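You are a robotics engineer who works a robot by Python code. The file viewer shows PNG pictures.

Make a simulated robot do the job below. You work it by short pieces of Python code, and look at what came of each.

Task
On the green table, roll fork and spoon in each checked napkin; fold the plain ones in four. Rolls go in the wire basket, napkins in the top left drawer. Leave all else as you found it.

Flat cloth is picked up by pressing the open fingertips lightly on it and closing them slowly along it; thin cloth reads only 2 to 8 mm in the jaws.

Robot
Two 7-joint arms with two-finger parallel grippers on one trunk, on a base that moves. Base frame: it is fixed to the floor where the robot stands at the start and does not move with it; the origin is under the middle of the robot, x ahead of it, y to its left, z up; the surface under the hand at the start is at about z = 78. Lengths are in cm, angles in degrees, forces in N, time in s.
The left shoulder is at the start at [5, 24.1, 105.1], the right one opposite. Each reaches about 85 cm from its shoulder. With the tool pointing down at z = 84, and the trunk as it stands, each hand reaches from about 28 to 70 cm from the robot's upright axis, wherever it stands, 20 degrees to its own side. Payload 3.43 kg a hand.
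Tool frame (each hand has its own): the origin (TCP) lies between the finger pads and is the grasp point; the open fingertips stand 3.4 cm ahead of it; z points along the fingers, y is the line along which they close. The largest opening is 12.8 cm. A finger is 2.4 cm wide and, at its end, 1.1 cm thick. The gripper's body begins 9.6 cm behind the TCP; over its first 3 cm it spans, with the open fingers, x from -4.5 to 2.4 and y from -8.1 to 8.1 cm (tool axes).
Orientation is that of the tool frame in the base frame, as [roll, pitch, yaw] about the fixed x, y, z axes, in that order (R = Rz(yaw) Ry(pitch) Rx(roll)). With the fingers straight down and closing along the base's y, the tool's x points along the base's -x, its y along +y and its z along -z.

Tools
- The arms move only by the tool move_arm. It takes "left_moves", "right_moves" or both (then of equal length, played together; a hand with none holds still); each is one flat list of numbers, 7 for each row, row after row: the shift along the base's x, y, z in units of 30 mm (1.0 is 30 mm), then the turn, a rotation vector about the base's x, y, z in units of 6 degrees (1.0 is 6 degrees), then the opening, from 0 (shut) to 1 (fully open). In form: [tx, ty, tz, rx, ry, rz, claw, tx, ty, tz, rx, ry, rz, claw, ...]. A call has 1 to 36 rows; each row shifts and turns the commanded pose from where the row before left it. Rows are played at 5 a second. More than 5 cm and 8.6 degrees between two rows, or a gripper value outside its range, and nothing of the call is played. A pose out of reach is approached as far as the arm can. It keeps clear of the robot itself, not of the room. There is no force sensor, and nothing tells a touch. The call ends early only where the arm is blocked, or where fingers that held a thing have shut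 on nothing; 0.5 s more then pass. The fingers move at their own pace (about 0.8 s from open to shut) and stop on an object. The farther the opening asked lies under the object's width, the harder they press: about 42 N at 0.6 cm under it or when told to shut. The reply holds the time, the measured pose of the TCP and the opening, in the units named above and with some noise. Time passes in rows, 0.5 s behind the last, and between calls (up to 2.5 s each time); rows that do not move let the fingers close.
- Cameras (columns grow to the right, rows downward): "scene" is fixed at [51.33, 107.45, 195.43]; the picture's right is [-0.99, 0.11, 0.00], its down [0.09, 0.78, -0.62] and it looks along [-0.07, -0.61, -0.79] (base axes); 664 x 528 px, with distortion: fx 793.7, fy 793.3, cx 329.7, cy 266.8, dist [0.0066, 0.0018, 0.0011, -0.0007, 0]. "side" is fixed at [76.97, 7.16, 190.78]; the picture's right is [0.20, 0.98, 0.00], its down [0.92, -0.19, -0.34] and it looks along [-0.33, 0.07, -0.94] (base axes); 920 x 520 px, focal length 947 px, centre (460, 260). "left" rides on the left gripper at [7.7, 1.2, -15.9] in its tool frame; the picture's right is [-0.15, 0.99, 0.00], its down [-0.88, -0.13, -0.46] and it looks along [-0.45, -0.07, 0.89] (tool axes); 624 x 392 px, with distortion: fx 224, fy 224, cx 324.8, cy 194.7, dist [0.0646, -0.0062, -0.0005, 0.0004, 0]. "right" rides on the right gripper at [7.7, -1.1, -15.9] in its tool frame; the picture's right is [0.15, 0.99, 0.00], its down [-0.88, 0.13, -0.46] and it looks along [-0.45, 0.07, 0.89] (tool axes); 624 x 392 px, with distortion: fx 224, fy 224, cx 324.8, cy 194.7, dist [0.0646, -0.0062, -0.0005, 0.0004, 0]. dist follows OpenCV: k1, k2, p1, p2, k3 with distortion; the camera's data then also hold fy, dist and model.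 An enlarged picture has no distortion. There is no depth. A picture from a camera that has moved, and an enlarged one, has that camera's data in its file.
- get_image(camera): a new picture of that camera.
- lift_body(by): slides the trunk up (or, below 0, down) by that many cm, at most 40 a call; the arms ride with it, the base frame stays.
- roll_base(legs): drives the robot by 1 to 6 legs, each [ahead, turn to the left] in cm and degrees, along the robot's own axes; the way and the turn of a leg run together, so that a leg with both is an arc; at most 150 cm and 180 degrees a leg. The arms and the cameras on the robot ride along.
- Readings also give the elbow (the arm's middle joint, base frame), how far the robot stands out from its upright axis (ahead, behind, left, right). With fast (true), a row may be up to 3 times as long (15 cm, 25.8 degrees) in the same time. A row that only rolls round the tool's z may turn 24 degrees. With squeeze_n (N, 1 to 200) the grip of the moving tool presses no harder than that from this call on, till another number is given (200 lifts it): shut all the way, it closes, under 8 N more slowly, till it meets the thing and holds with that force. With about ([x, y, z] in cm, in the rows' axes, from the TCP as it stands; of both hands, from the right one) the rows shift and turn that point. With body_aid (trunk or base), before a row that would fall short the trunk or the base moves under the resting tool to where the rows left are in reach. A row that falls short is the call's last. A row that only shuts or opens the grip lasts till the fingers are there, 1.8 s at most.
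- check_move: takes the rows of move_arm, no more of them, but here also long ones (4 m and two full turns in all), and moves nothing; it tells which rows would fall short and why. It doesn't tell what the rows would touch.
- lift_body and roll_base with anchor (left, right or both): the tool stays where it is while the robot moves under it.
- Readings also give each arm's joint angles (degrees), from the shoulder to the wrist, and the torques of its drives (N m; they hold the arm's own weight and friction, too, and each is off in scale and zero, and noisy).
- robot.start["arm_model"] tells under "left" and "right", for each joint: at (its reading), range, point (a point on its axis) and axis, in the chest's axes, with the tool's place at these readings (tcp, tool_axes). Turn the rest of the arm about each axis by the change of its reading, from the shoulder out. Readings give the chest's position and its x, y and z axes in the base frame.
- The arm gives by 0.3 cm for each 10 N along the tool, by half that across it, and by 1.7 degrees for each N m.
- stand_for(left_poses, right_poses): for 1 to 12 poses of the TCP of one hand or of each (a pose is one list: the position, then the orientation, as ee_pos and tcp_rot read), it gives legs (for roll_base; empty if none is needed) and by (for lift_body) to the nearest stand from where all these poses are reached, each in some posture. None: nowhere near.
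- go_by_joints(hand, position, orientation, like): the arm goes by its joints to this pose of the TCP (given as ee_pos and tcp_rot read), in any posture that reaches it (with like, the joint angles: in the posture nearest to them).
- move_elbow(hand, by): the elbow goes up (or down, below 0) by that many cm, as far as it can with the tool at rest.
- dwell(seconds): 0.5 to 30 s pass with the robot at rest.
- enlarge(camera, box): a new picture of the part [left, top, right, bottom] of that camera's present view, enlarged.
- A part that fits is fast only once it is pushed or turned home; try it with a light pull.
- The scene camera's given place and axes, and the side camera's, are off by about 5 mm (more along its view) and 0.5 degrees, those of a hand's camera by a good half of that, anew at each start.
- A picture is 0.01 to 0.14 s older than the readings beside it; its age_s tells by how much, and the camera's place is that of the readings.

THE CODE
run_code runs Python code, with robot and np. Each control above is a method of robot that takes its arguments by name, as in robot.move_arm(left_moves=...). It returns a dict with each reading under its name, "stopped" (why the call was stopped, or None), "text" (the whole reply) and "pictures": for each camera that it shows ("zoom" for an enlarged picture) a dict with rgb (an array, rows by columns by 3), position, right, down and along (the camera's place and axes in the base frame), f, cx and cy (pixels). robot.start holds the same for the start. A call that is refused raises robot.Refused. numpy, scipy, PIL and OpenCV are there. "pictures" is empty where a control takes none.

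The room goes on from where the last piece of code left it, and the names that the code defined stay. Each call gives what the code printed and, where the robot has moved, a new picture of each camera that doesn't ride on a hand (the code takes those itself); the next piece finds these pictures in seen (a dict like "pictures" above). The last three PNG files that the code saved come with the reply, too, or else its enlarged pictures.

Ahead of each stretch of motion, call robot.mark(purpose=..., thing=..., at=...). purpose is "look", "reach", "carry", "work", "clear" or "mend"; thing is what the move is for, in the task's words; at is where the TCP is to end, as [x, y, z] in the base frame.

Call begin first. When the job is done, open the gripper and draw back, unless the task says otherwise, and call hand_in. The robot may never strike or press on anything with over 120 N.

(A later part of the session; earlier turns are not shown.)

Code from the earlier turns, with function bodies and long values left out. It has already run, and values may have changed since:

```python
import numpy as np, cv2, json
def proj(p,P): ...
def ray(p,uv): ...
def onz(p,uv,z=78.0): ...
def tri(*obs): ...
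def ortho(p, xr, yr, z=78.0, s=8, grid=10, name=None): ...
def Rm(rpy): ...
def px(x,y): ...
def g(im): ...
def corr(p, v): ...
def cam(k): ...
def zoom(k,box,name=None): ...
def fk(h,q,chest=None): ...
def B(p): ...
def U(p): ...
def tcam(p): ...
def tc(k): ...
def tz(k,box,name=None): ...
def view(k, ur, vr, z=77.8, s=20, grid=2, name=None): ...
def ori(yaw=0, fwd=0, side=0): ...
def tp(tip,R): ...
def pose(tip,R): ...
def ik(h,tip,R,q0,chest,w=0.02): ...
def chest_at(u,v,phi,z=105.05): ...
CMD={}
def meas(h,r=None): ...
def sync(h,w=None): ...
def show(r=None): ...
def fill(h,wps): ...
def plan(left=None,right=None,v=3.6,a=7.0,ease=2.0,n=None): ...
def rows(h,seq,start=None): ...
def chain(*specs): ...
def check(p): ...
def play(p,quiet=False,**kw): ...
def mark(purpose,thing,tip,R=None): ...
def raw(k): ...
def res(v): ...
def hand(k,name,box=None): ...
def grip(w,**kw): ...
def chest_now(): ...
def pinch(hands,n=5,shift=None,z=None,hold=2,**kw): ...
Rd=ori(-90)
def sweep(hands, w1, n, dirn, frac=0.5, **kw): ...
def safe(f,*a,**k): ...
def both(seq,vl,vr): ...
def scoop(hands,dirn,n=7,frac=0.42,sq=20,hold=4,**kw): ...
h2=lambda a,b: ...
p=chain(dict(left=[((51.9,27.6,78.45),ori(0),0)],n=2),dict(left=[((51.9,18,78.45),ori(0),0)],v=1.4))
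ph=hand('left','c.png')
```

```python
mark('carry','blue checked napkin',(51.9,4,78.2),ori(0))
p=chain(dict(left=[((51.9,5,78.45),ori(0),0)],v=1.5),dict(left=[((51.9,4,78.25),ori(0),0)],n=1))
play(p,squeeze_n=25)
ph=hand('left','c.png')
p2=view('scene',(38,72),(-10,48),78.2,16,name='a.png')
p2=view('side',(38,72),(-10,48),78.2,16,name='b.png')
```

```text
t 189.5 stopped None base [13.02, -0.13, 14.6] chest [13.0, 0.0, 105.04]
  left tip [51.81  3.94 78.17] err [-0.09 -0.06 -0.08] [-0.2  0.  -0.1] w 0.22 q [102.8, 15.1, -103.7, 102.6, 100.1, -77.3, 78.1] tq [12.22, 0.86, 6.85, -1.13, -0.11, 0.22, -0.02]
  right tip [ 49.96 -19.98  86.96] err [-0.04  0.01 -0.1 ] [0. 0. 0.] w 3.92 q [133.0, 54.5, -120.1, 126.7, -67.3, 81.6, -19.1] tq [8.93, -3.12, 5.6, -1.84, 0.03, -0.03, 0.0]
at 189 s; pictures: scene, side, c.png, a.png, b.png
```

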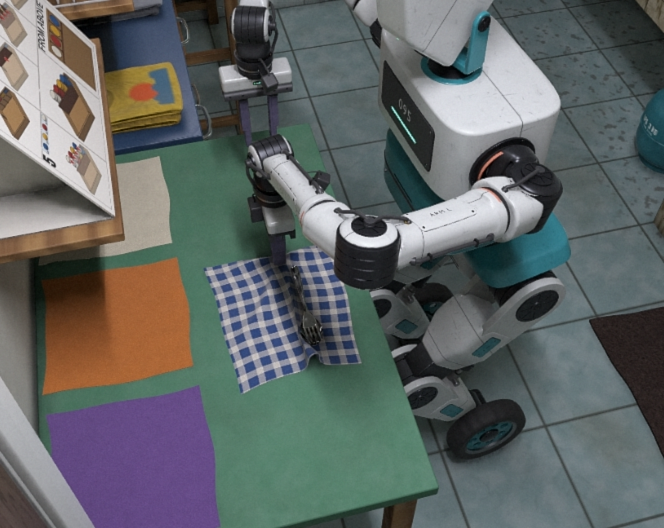

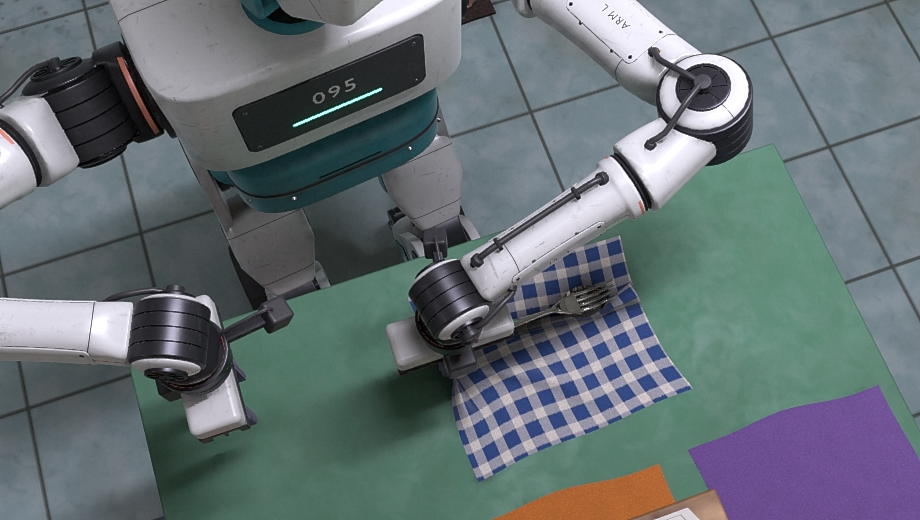

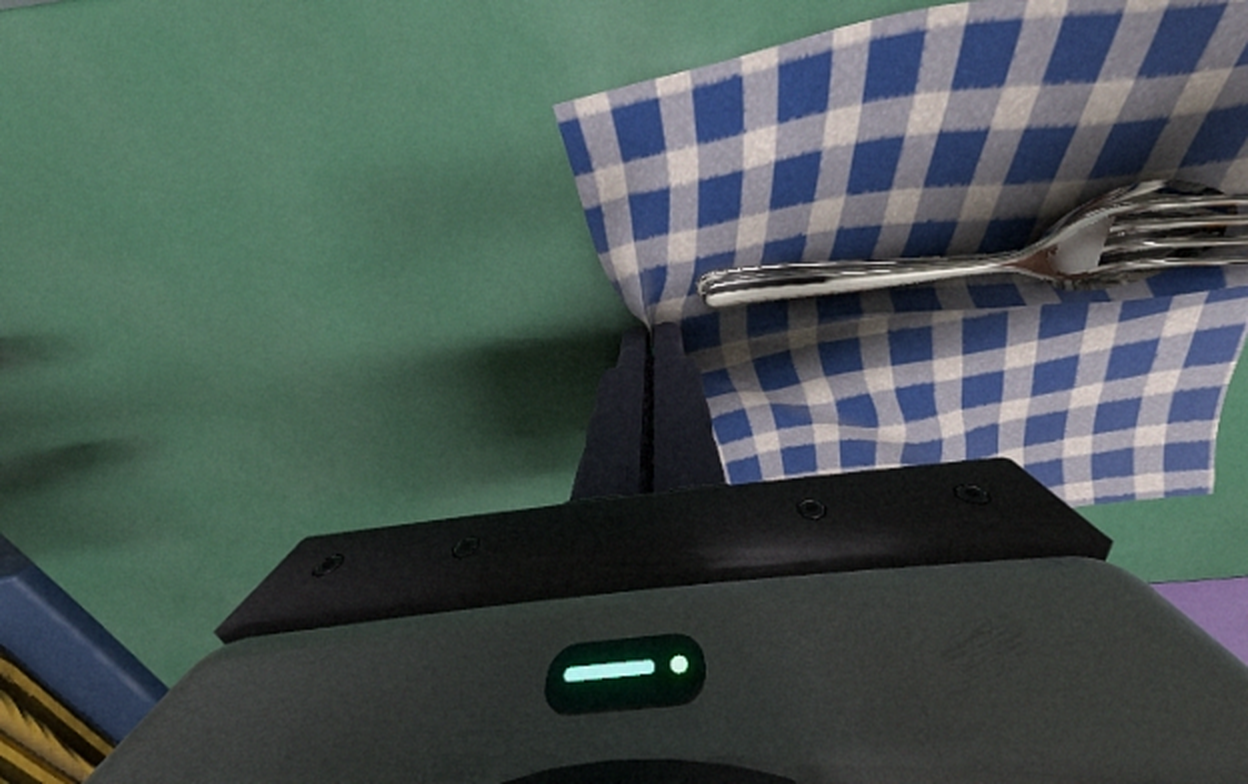

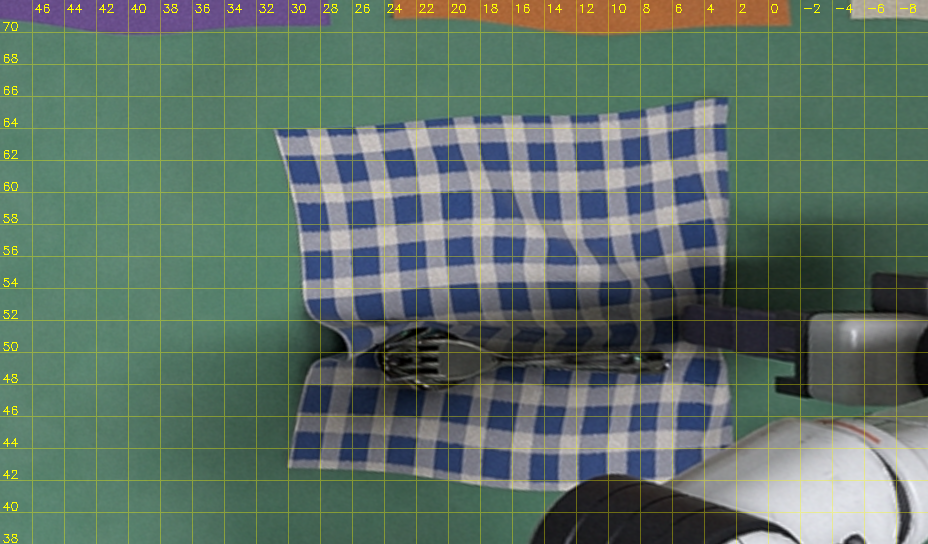

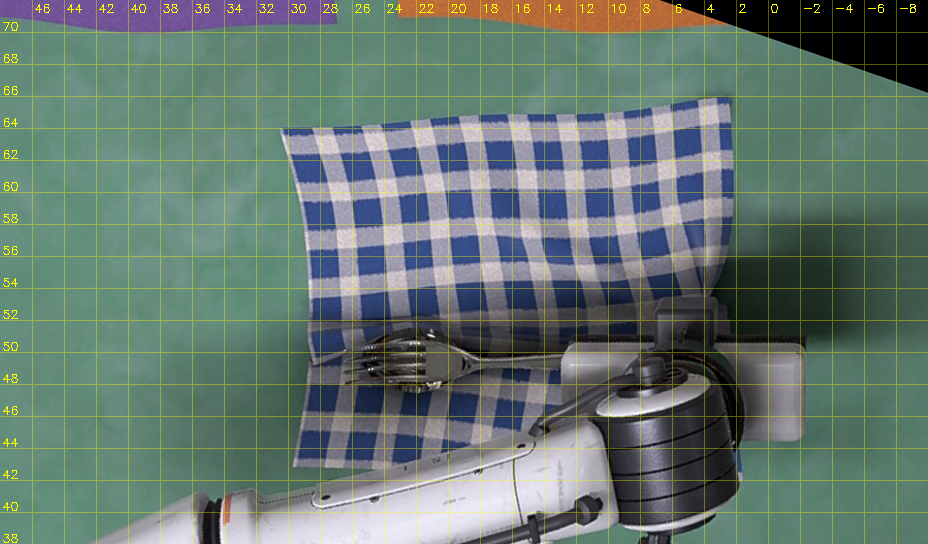

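```python
tz('scene',(270,290,380,390),'a.png')
tz('side',(520,225,700,400),'b.png')
hand('left','c.png',box=(430,40,624,200))
```

```text
at 189 s; pictures: a.png, b.png, c.png
```

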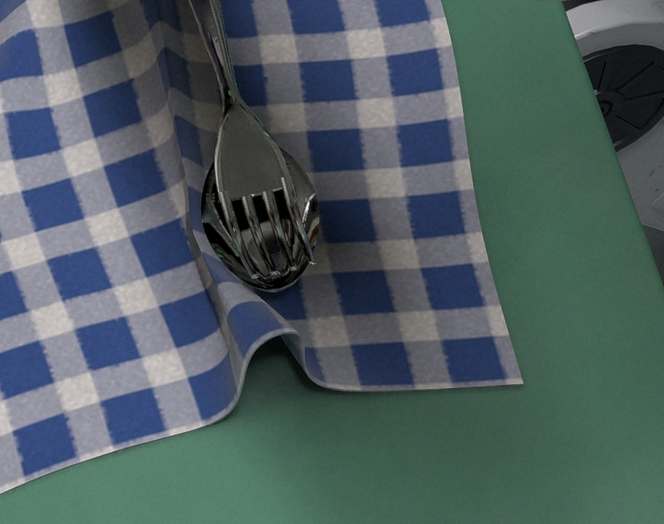

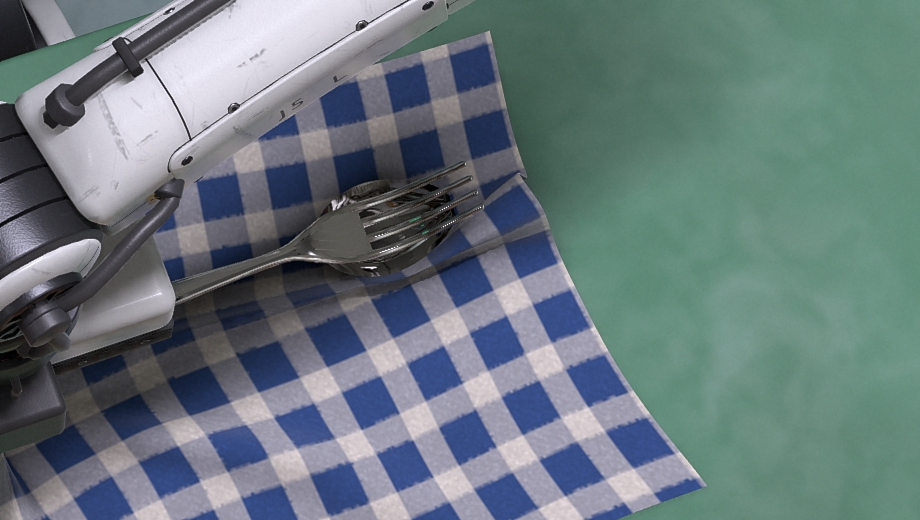

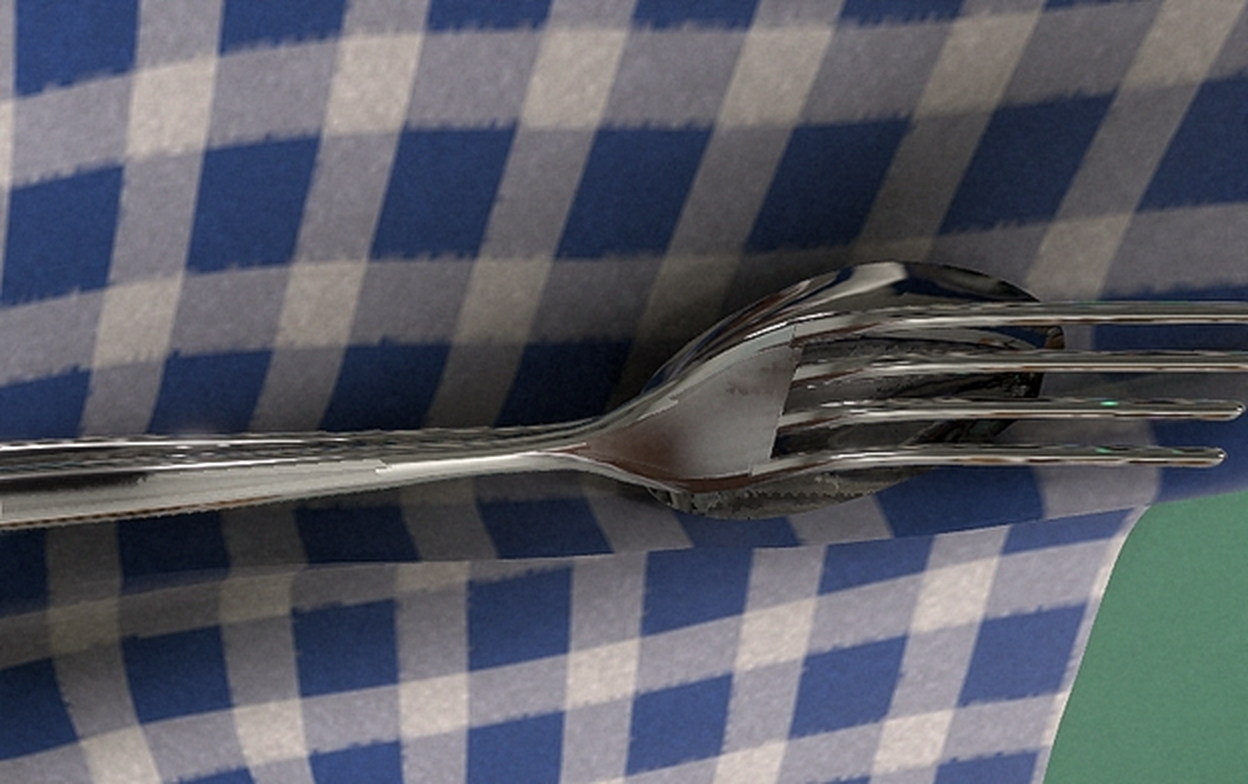

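```python
mark('clear','blue checked napkin',(51.9,-0.5,79),ori(0))
p=chain(dict(left=[((51.9,4.0,78.3),ori(0),1.0)],n=1),dict(left=[((51.9,3.4,78.3),ori(0),2.0),((51.9,2.4,78.3),ori(0),3.4)],n=3),
        dict(left=[((51.9,-0.6,78.35),ori(0),3.4)],n=3))
play(p,quiet=True)
mark('reach','blue checked napkin',(60.0,27.6,77.95),ori(-90))
p=chain(dict(left=[((52.2,-0.4,81.5),ori(-5),3.4),((56,12,84.5),ori(-48),4.0),((60.0,26.5,82.5),ori(-88),4.4),((60.0,27.4,80.0),ori(-90),4.4)],v=3,a=8.3))
play(p)
ph=hand('left','c.png')
p2=view('scene',(38,72),(-10,48),78.2,16,name='a.png')
p2=view('side',(38,72),(-10,48),78.2,16,name='b.png')
```

```text
t 195.2 stopped None base [13.02, -0.13, 14.6] chest [13.0, 0.0, 104.95]
  left tip [59.96 27.4  79.95] err [-0.04 -0.   -0.05] [-0.1  0.  -0.1] w 4.25 q [97.6, 44.2, -97.2, 92.1, 95.5, -87.8, -49.3] tq [12.93, -0.43, 7.11, -0.45, -0.17, 0.04, 0.02]
  right tip [ 49.97 -19.99  86.95] err [-0.03 -0.01 -0.11] [0. 0. 0.] w 3.92 q [133.1, 54.6, -120.0, 126.7, -67.2, 81.7, -19.2] tq [8.74, -4.14, 5.44, -1.85, 0.0, -0.03, -0.01]
at 195 s; pictures: scene, side, c.png, a.png, b.png
```

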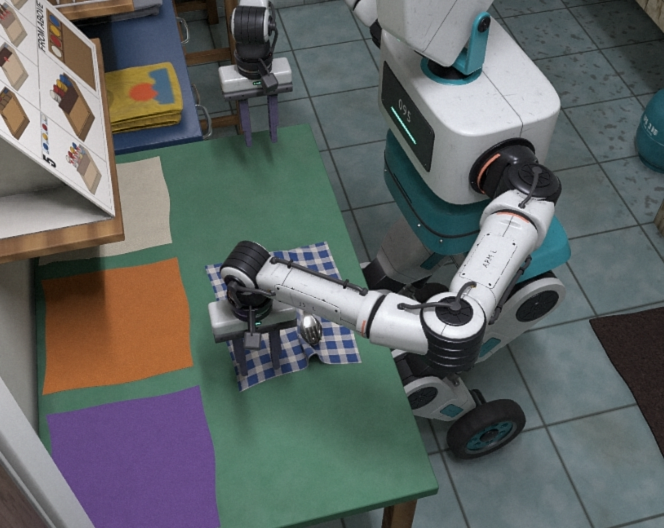

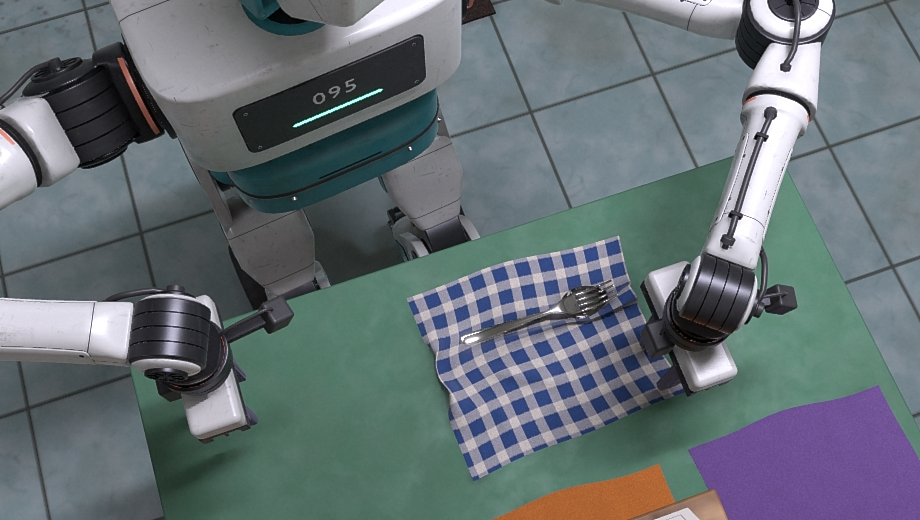

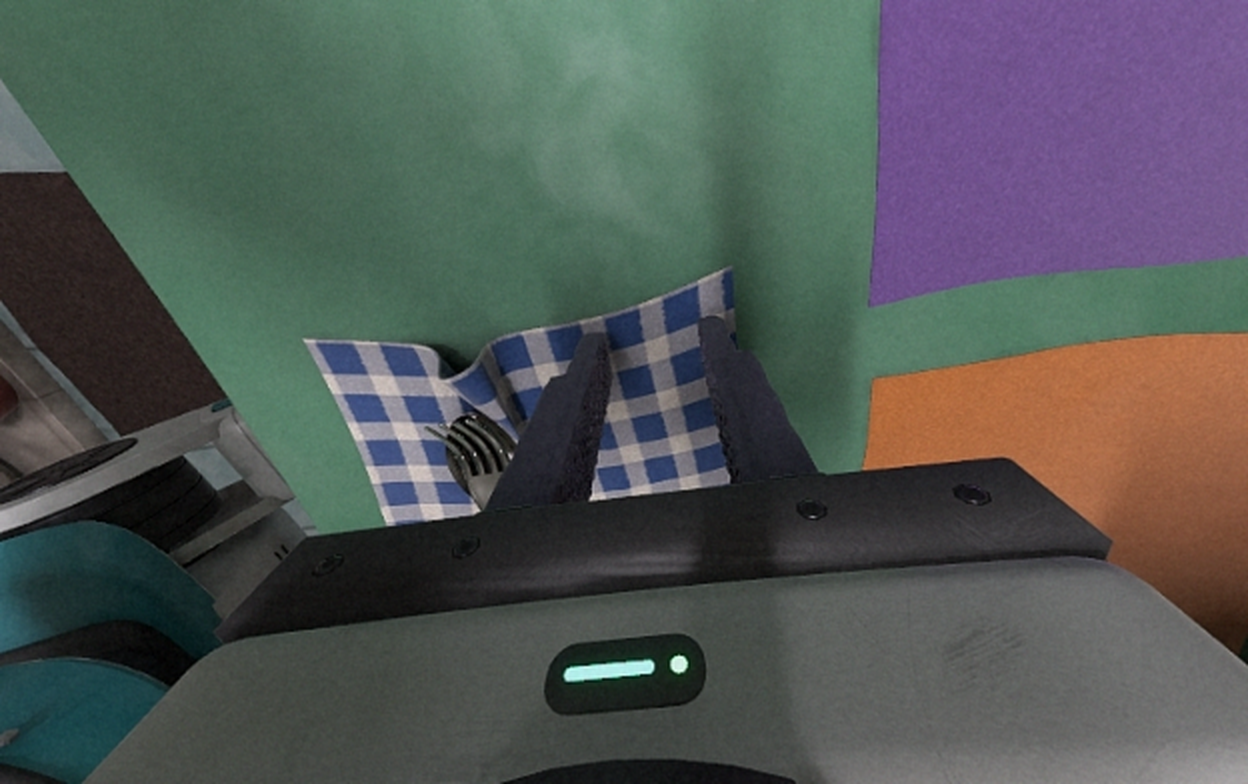

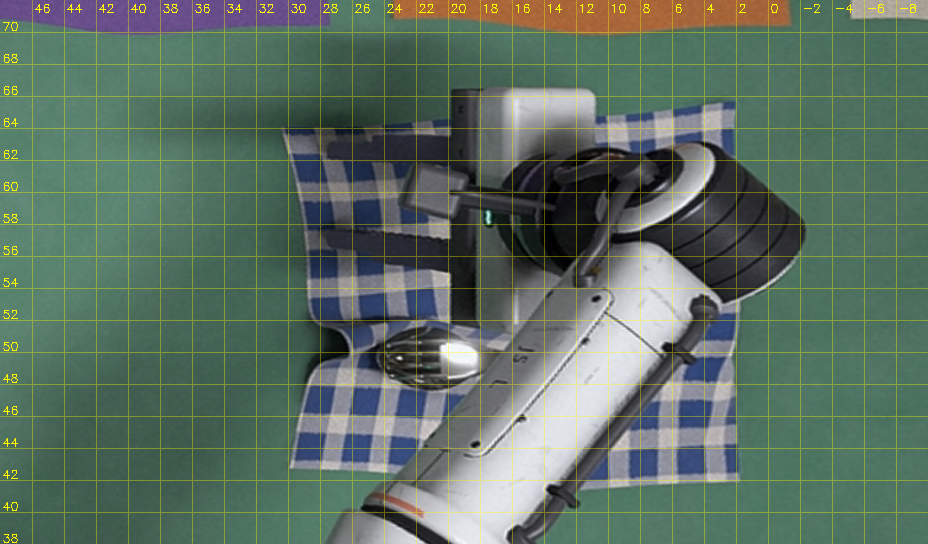

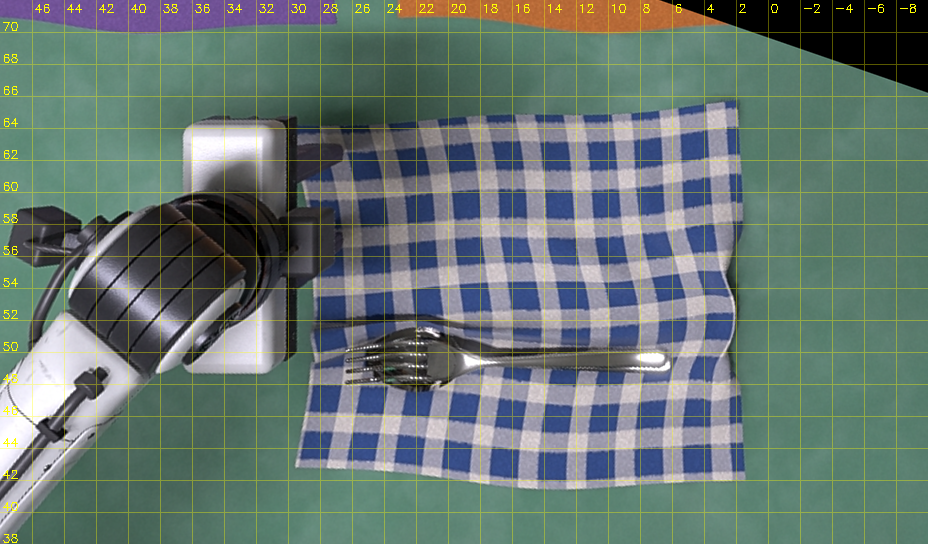

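```python
mark('work','blue checked napkin',(63.5,26.9,77.95),ori(-90))
p=chain(dict(left=[((59.8,27.4,78.5),ori(-90),4.4)],v=1.5),dict(left=[((59.8,27.4,77.93),ori(-90),4.4)],n=2),
        dict(left=[((63.5,26.9,77.93),ori(-90),4.4)],n=5),dict(left=[((63.6,26.9,79.5),ori(-90),4.4)],n=2))
play(p)
ph=hand('left','c.png')
p2=view('scene',(38,72),(-10,48),78.2,16,name='a.png')
p2=view('side',(38,72),(-10,48),78.2,16,name='b.png')
```

```text
t 198.4 stopped None base [13.02, -0.13, 14.6] chest [13.0, -0.0, 105.06]
  left tip [63.51 26.86 79.41] err [-0.09 -0.04 -0.09] [-0.  -0.1 -0.1] w 4.39 q [96.1, 38.1, -97.1, 82.0, 95.2, -87.4, -53.4] tq [13.89, 0.03, 6.82, -0.51, -0.08, 0.02, 0.0]
  right tip [ 49.97 -19.99  86.97] err [-0.03 -0.01 -0.09] [0. 0. 0.] w 3.92 q [133.0, 54.6, -120.1, 126.7, -67.4, 81.5, -19.1] tq [8.6, -3.41, 5.57, -1.81, -0.01, -0.03, 0.01]
at 198 s; pictures: scene, side, c.png, a.png, b.png
```

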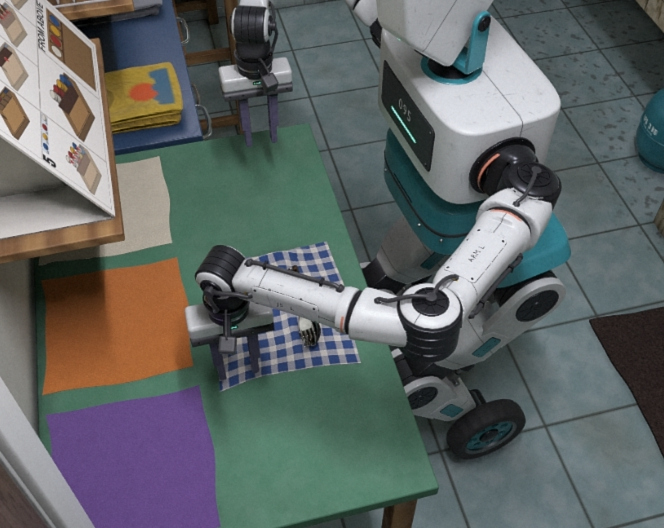

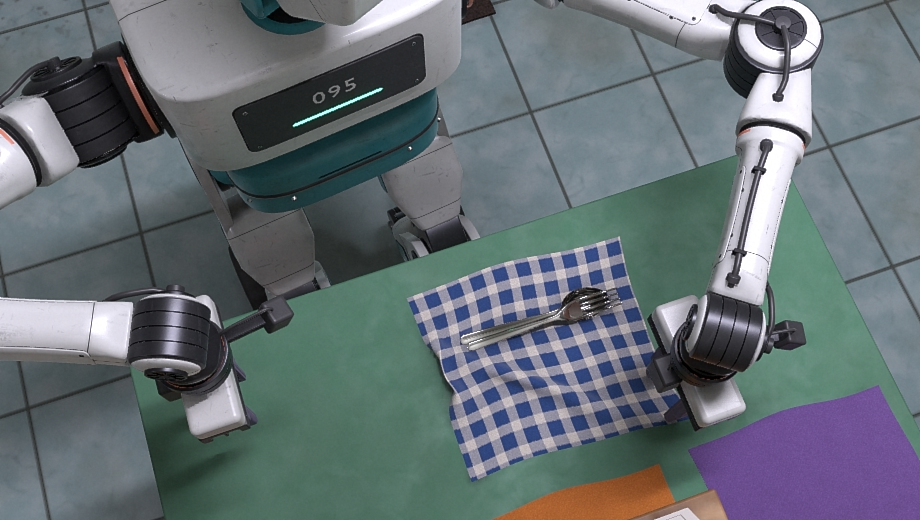

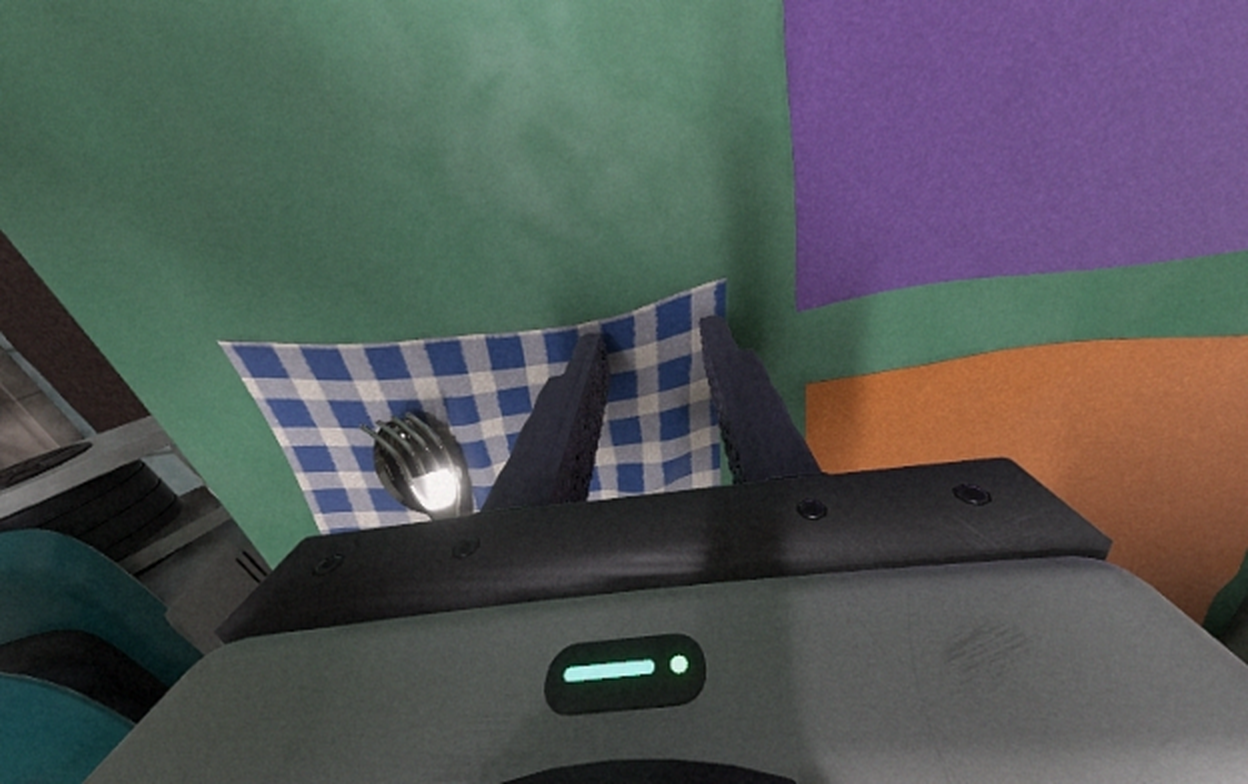

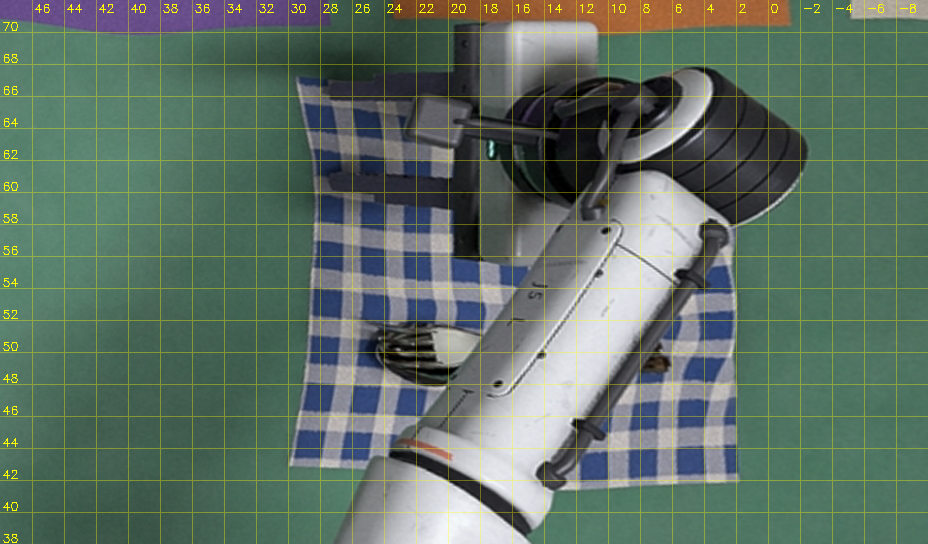

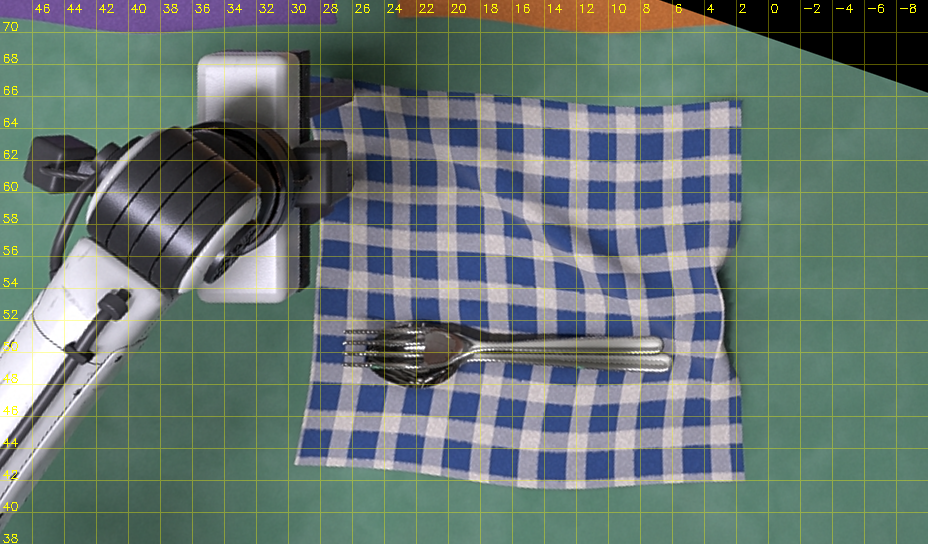

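```python
mark('reach','blue checked napkin',(44.7,27.6,77.9),Rd)
p=chain(dict(left=[((62,27.4,82.5),Rd,4.4),((48,27.7,83.5),Rd,4.4),((44.7,27.6,80.6),Rd,4.4)],
             right=[((49,-16,86.5),Rd,4.4),((44.6,0.5,84),Rd,4.4),((43.7,3.6,80.6),Rd,4.4)],v=3.0))
print(check(p))
play(p)
pl=hand('left','c.png'); pr=hand('right','c.png')
from PIL import Image
a=ortho(pl,(38,56),(18,36),78.15,30,1,'a.png')
b=ortho(pr,(38,56),(-2,28),78.15,30,1,'b.png')
```

```text
check: 11 rows; every row is in reach
every row is in reach
t 201.1 stopped None base [13.02, -0.13, 14.6] chest [13.01, -0.0, 104.94]
  left tip [44.55 27.54 80.46] err [-0.15 -0.06 -0.14] [-0.  -0.1 -0.1] w 4.39 q [101.5, 65.0, -97.5, 128.8, 95.5, -89.2, -33.4] tq [9.1, -1.62, 5.91, -0.86, 0.02, -0.13, -0.06]
  right tip [43.65  3.59 80.45] err [-0.05 -0.01 -0.15] [ 0.1  0.2 -0.1] w 4.32 q [121.0, 6.0, -112.0, 113.2, -65.7, 63.0, 12.1] tq [10.83, 2.85, 5.55, -1.52, -0.08, -0.09, -0.03]
at 201 s; pictures: scene, side, c.png, a.png, b.png
```

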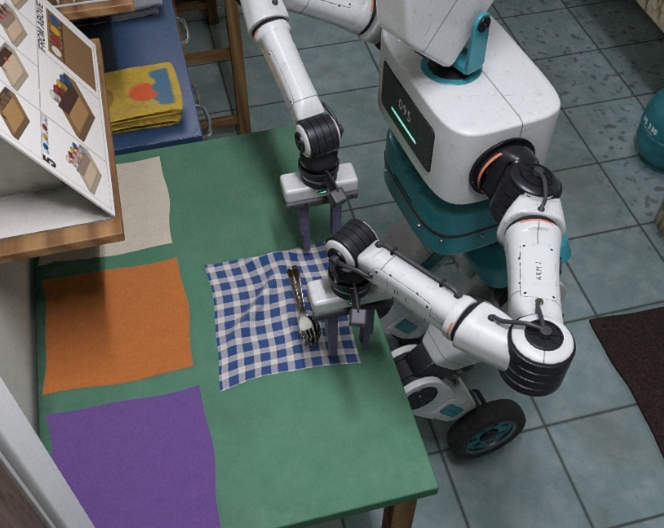

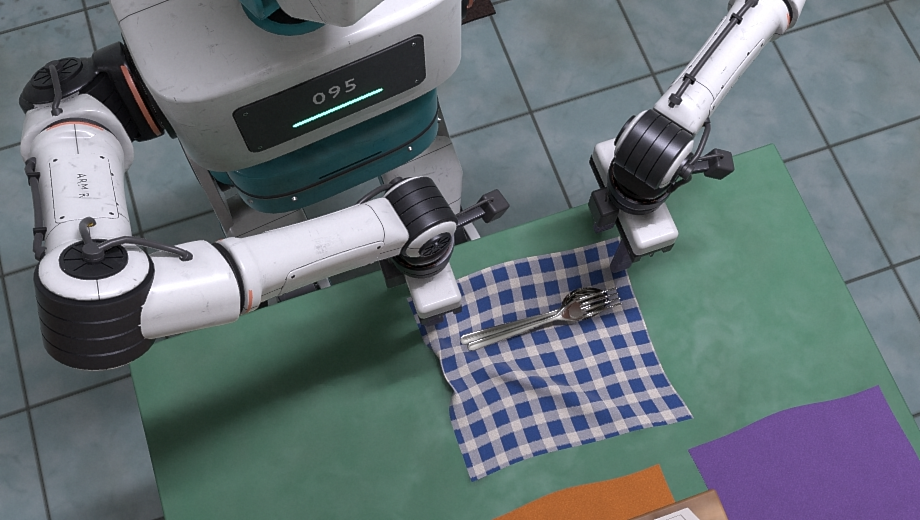

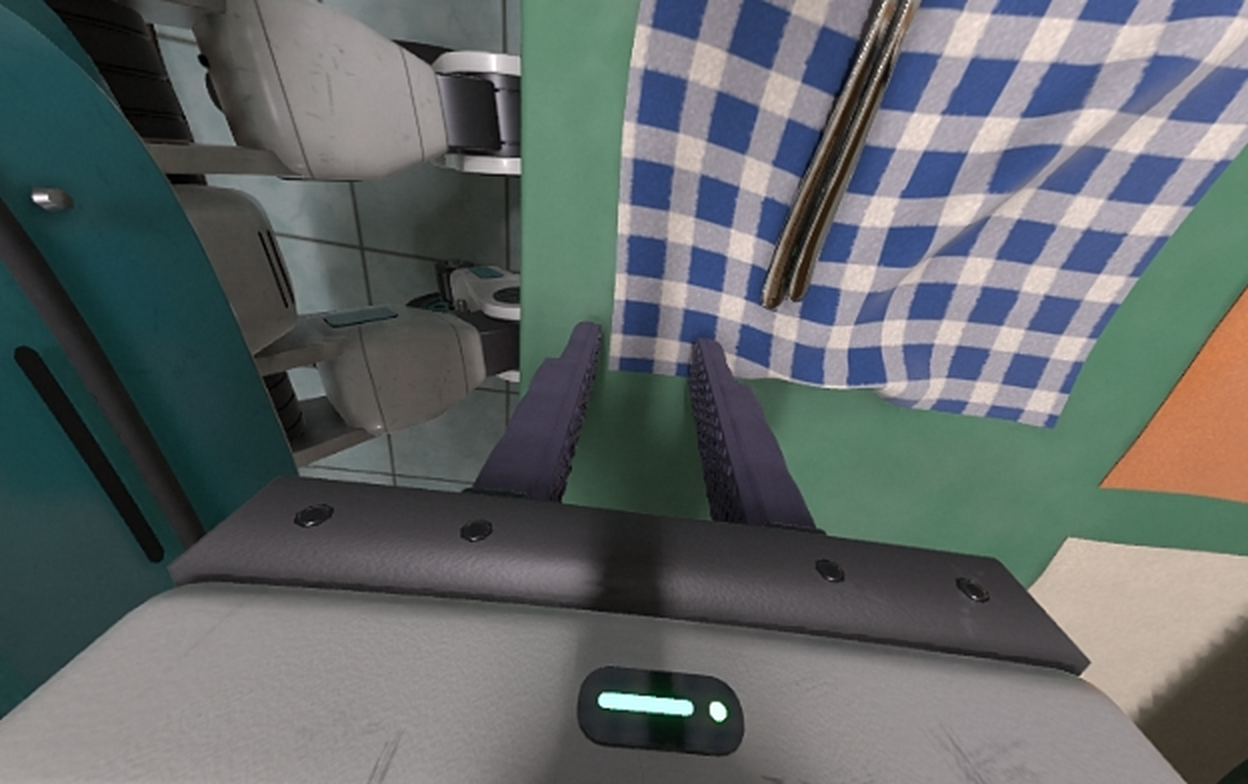

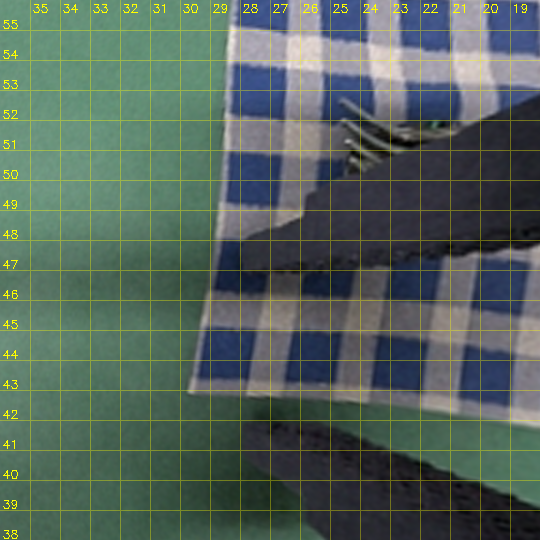

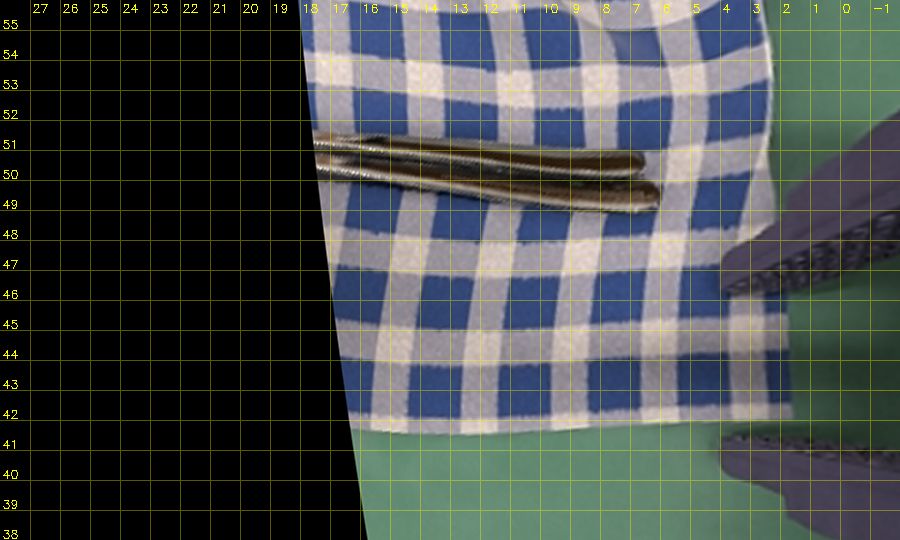

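```python
p=chain(dict(left=[((44.62,27.7,78.5),Rd,4.4)],right=[((43.8,3.6,78.5),Rd,4.4)],n=2),
        dict(left=[((44.62,27.7,77.9),Rd,4.4)],right=[((43.8,3.6,77.92),Rd,4.4)],n=2))
play(p,quiet=True)
scoop(['left','right'],np.array([1.,0,0]))
print(CMD['left'][0],CMD['right'][0])
tz('scene',(250,220,390,390),'a.png')
tz('side',(390,210,700,400),'b.png')
```

```text
t 205.0 stopped None base [13.02, -0.13, 14.6] chest [12.95, -0.03, 104.87]
  left tip [46.42 27.62 78.09] err [-0.05 -0.08  0.13] [ 0.2 -0.2 -0.2] w 0.22 q [99.6, 62.5, -100.6, 125.0, 92.2, -85.9, -34.9] tq [7.79, -1.61, 4.7, -0.55, 0.0, 0.14, 0.02]
  right tip [45.64  3.62 78.14] err [-0.01  0.02  0.16] [-0.1  0.3 -0. ] w 0.22 q [118.2, 5.3, -115.3, 109.9, -67.7, 61.6, 9.2] tq [8.96, 1.4, 3.89, -1.17, -0.04, -0.31, 0.01]
[46.468 27.7   77.96 ] [45.648  3.6   77.98 ]
at 205 s; pictures: scene, side, a.png, b.png
```

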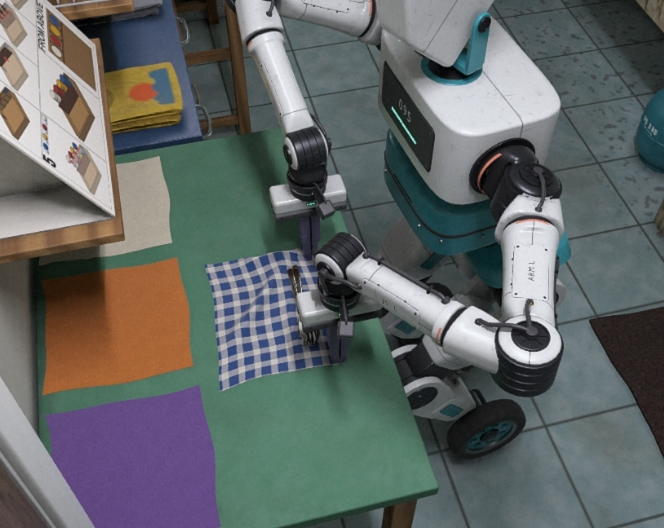

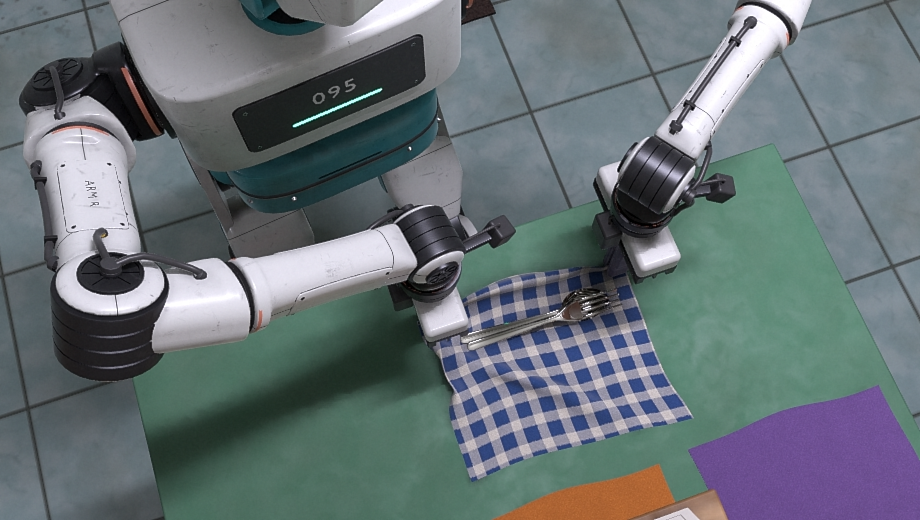

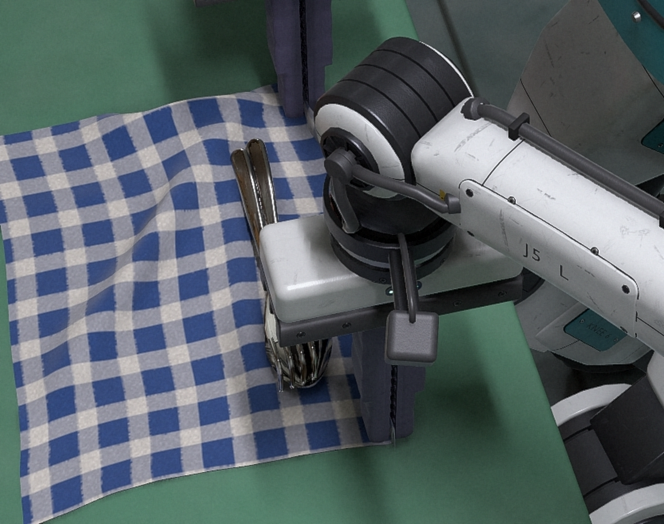

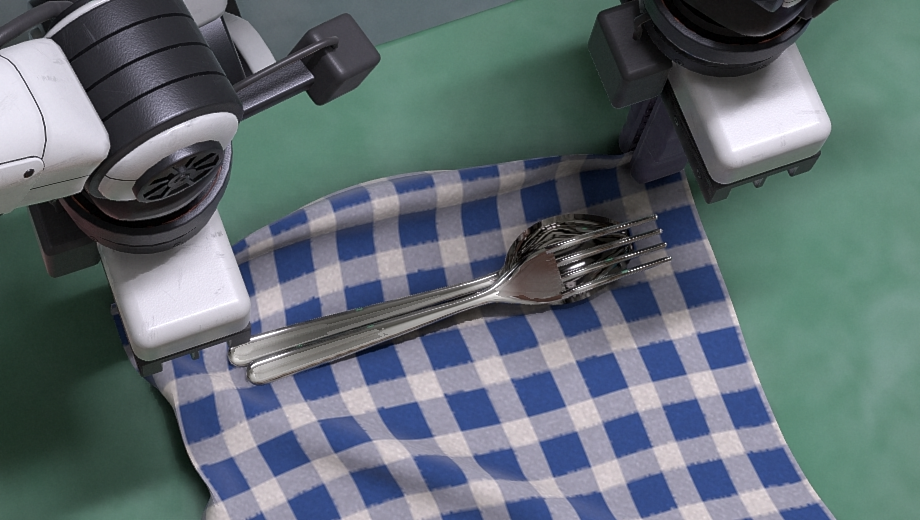

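```python
mark('work','blue checked napkin',(53.5,27.9,81),ori(-90,-32))
L=[((47.4,27.85,79.9),ori(-90,-10),0),((49.2,27.9,81.2),ori(-90,-26),0),((51.4,27.9,81.7),ori(-90,-30),0)]
Rr=[((46.7,3.55,79.9),ori(-90,-10),0),((48.8,3.5,81.2),ori(-90,-26),0),((51.2,3.5,81.7),ori(-90,-30),0)]
p=chain(dict(left=L,right=Rr,v=0.8,a=5))
print(check(p))
play(p,squeeze_n=20)
tz('scene',(250,220,390,390),'a.png')
tz('side',(390,210,700,400),'b.png')
hand('right','c.png')
```

```text
check: 13 rows; every row is in reach
every row is in reach
t 208.0 stopped None base [13.02, -0.13, 14.6] chest [12.99, 0.0, 104.9]
  left tip [51.25 27.9  81.61] err [-0.15 -0.   -0.09] [ 0.1 -0.3  0.1] w 0.22 q [99.6, 36.5, -105.4, 78.1, 116.1, -107.2, -55.3] tq [13.8, -0.11, 6.45, -0.81, 0.05, -0.56, 0.05]
  right tip [51.09  3.49 81.58] err [-0.11 -0.01 -0.12] [0.2 0.2 0. ] w 0.22 q [101.5, 5.8, -108.6, 69.2, -45.3, 91.1, -26.2] tq [15.6, 0.39, 5.62, -1.26, 0.45, 0.31, -0.01]
at 209 s; pictures: scene, side, a.png, b.png, c.png
```

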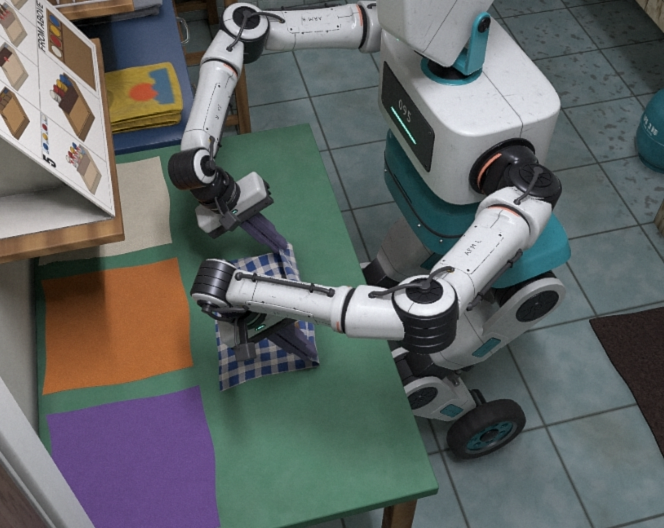

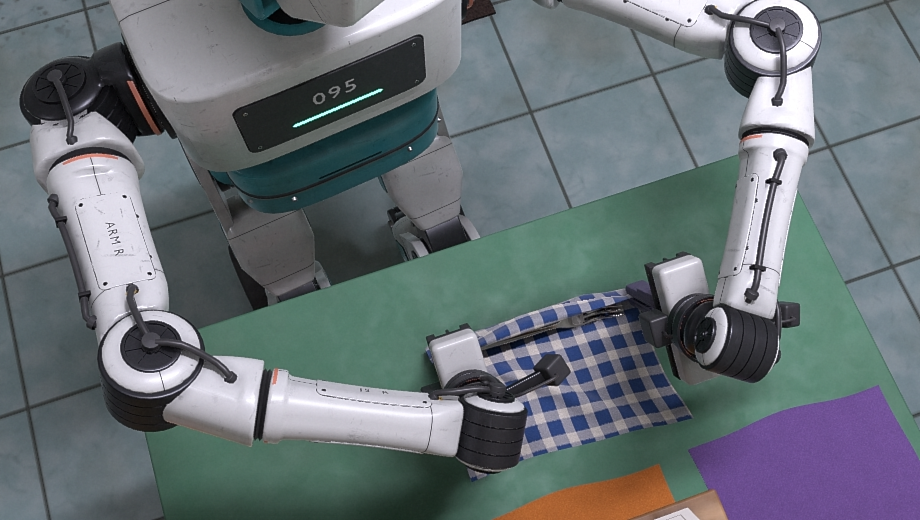

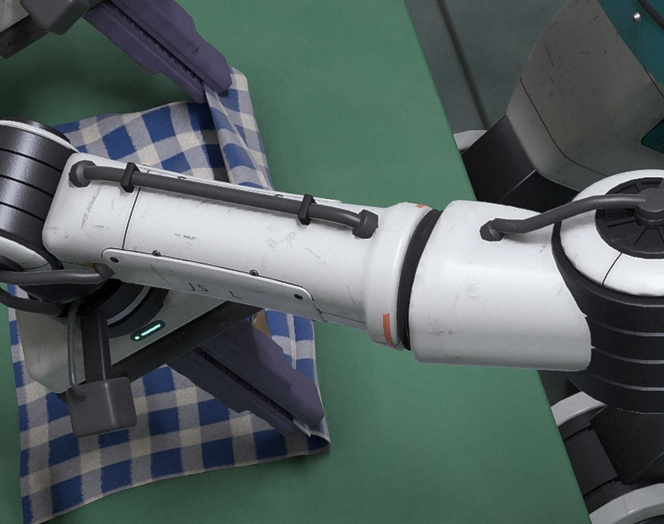

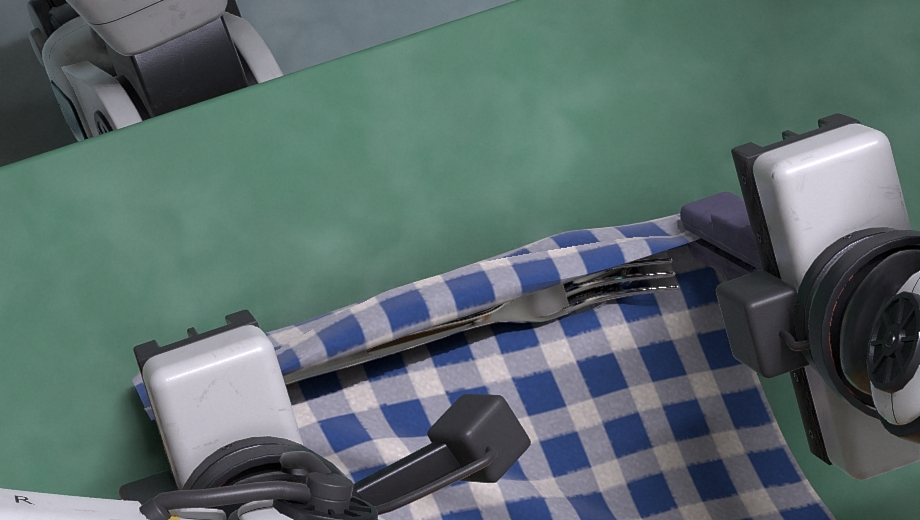

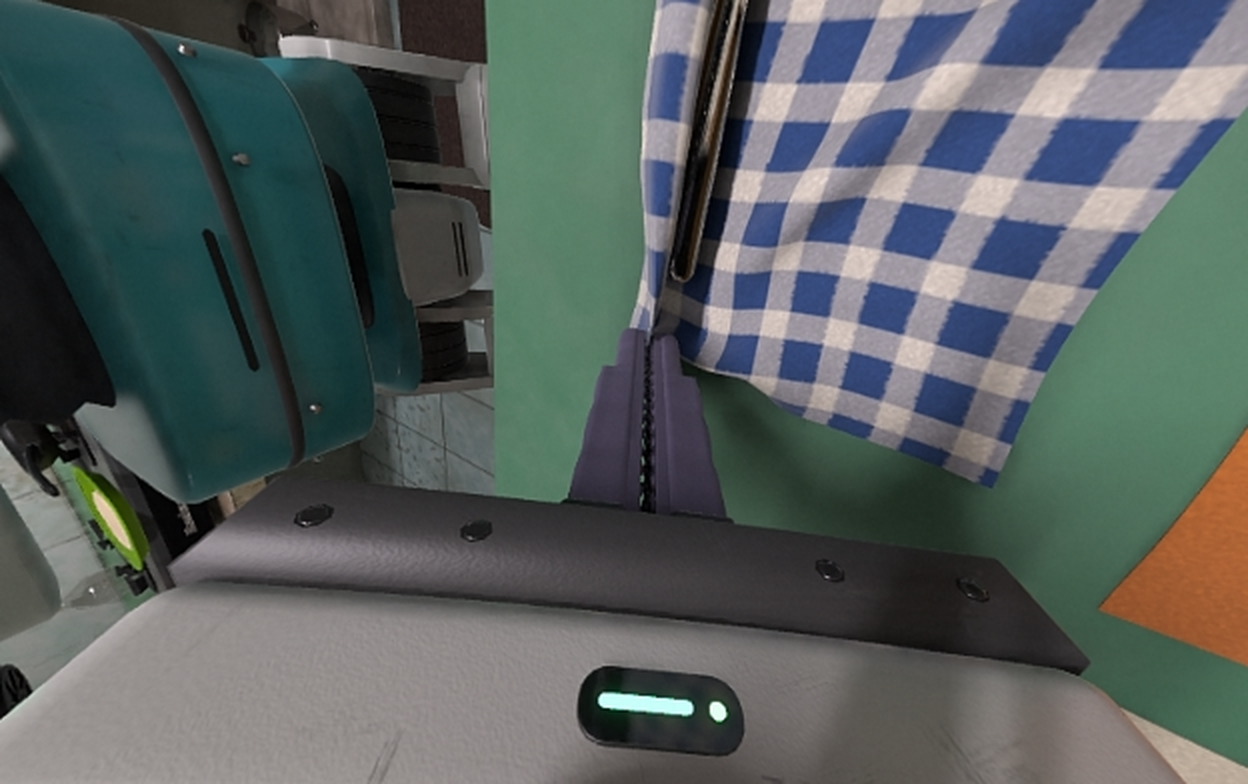

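```python
L=[((54.0,27.9,81.1),ori(-90,-33),0)]
Rr=[((53.8,3.5,80.8),ori(-90,-33),0)]
p=chain(dict(left=L,right=Rr,v=0.6,a=5))
play(p,squeeze_n=20)
tz('scene',(230,220,390,390),'a.png')
tz('side',(390,230,700,420),'b.png')
hand('right','c.png')
```

```text
t 210.9 stopped None base [13.02, -0.13, 14.6] chest [12.99, -0.01, 104.96]
  left tip [53.94 27.87 81.01] err [-0.06 -0.03 -0.09] [ 0.  -0.3  0.2] w 0.22 q [99.1, 28.7, -110.3, 64.3, 118.9, -108.8, -62.7] tq [14.77, -0.83, 5.58, -1.15, -0.01, -0.68, -0.04]
  right tip [53.73  3.49 80.65] err [-0.07 -0.01 -0.15] [ 0.2  0.3 -0.1] w 0.22 q [97.5, 1.8, -109.0, 55.8, -44.9, 97.2, -33.0] tq [16.57, -0.02, 5.39, -1.49, 0.5, 0.5, 0.02]
at 211 s; pictures: scene, side, a.png, b.png, c.png
```

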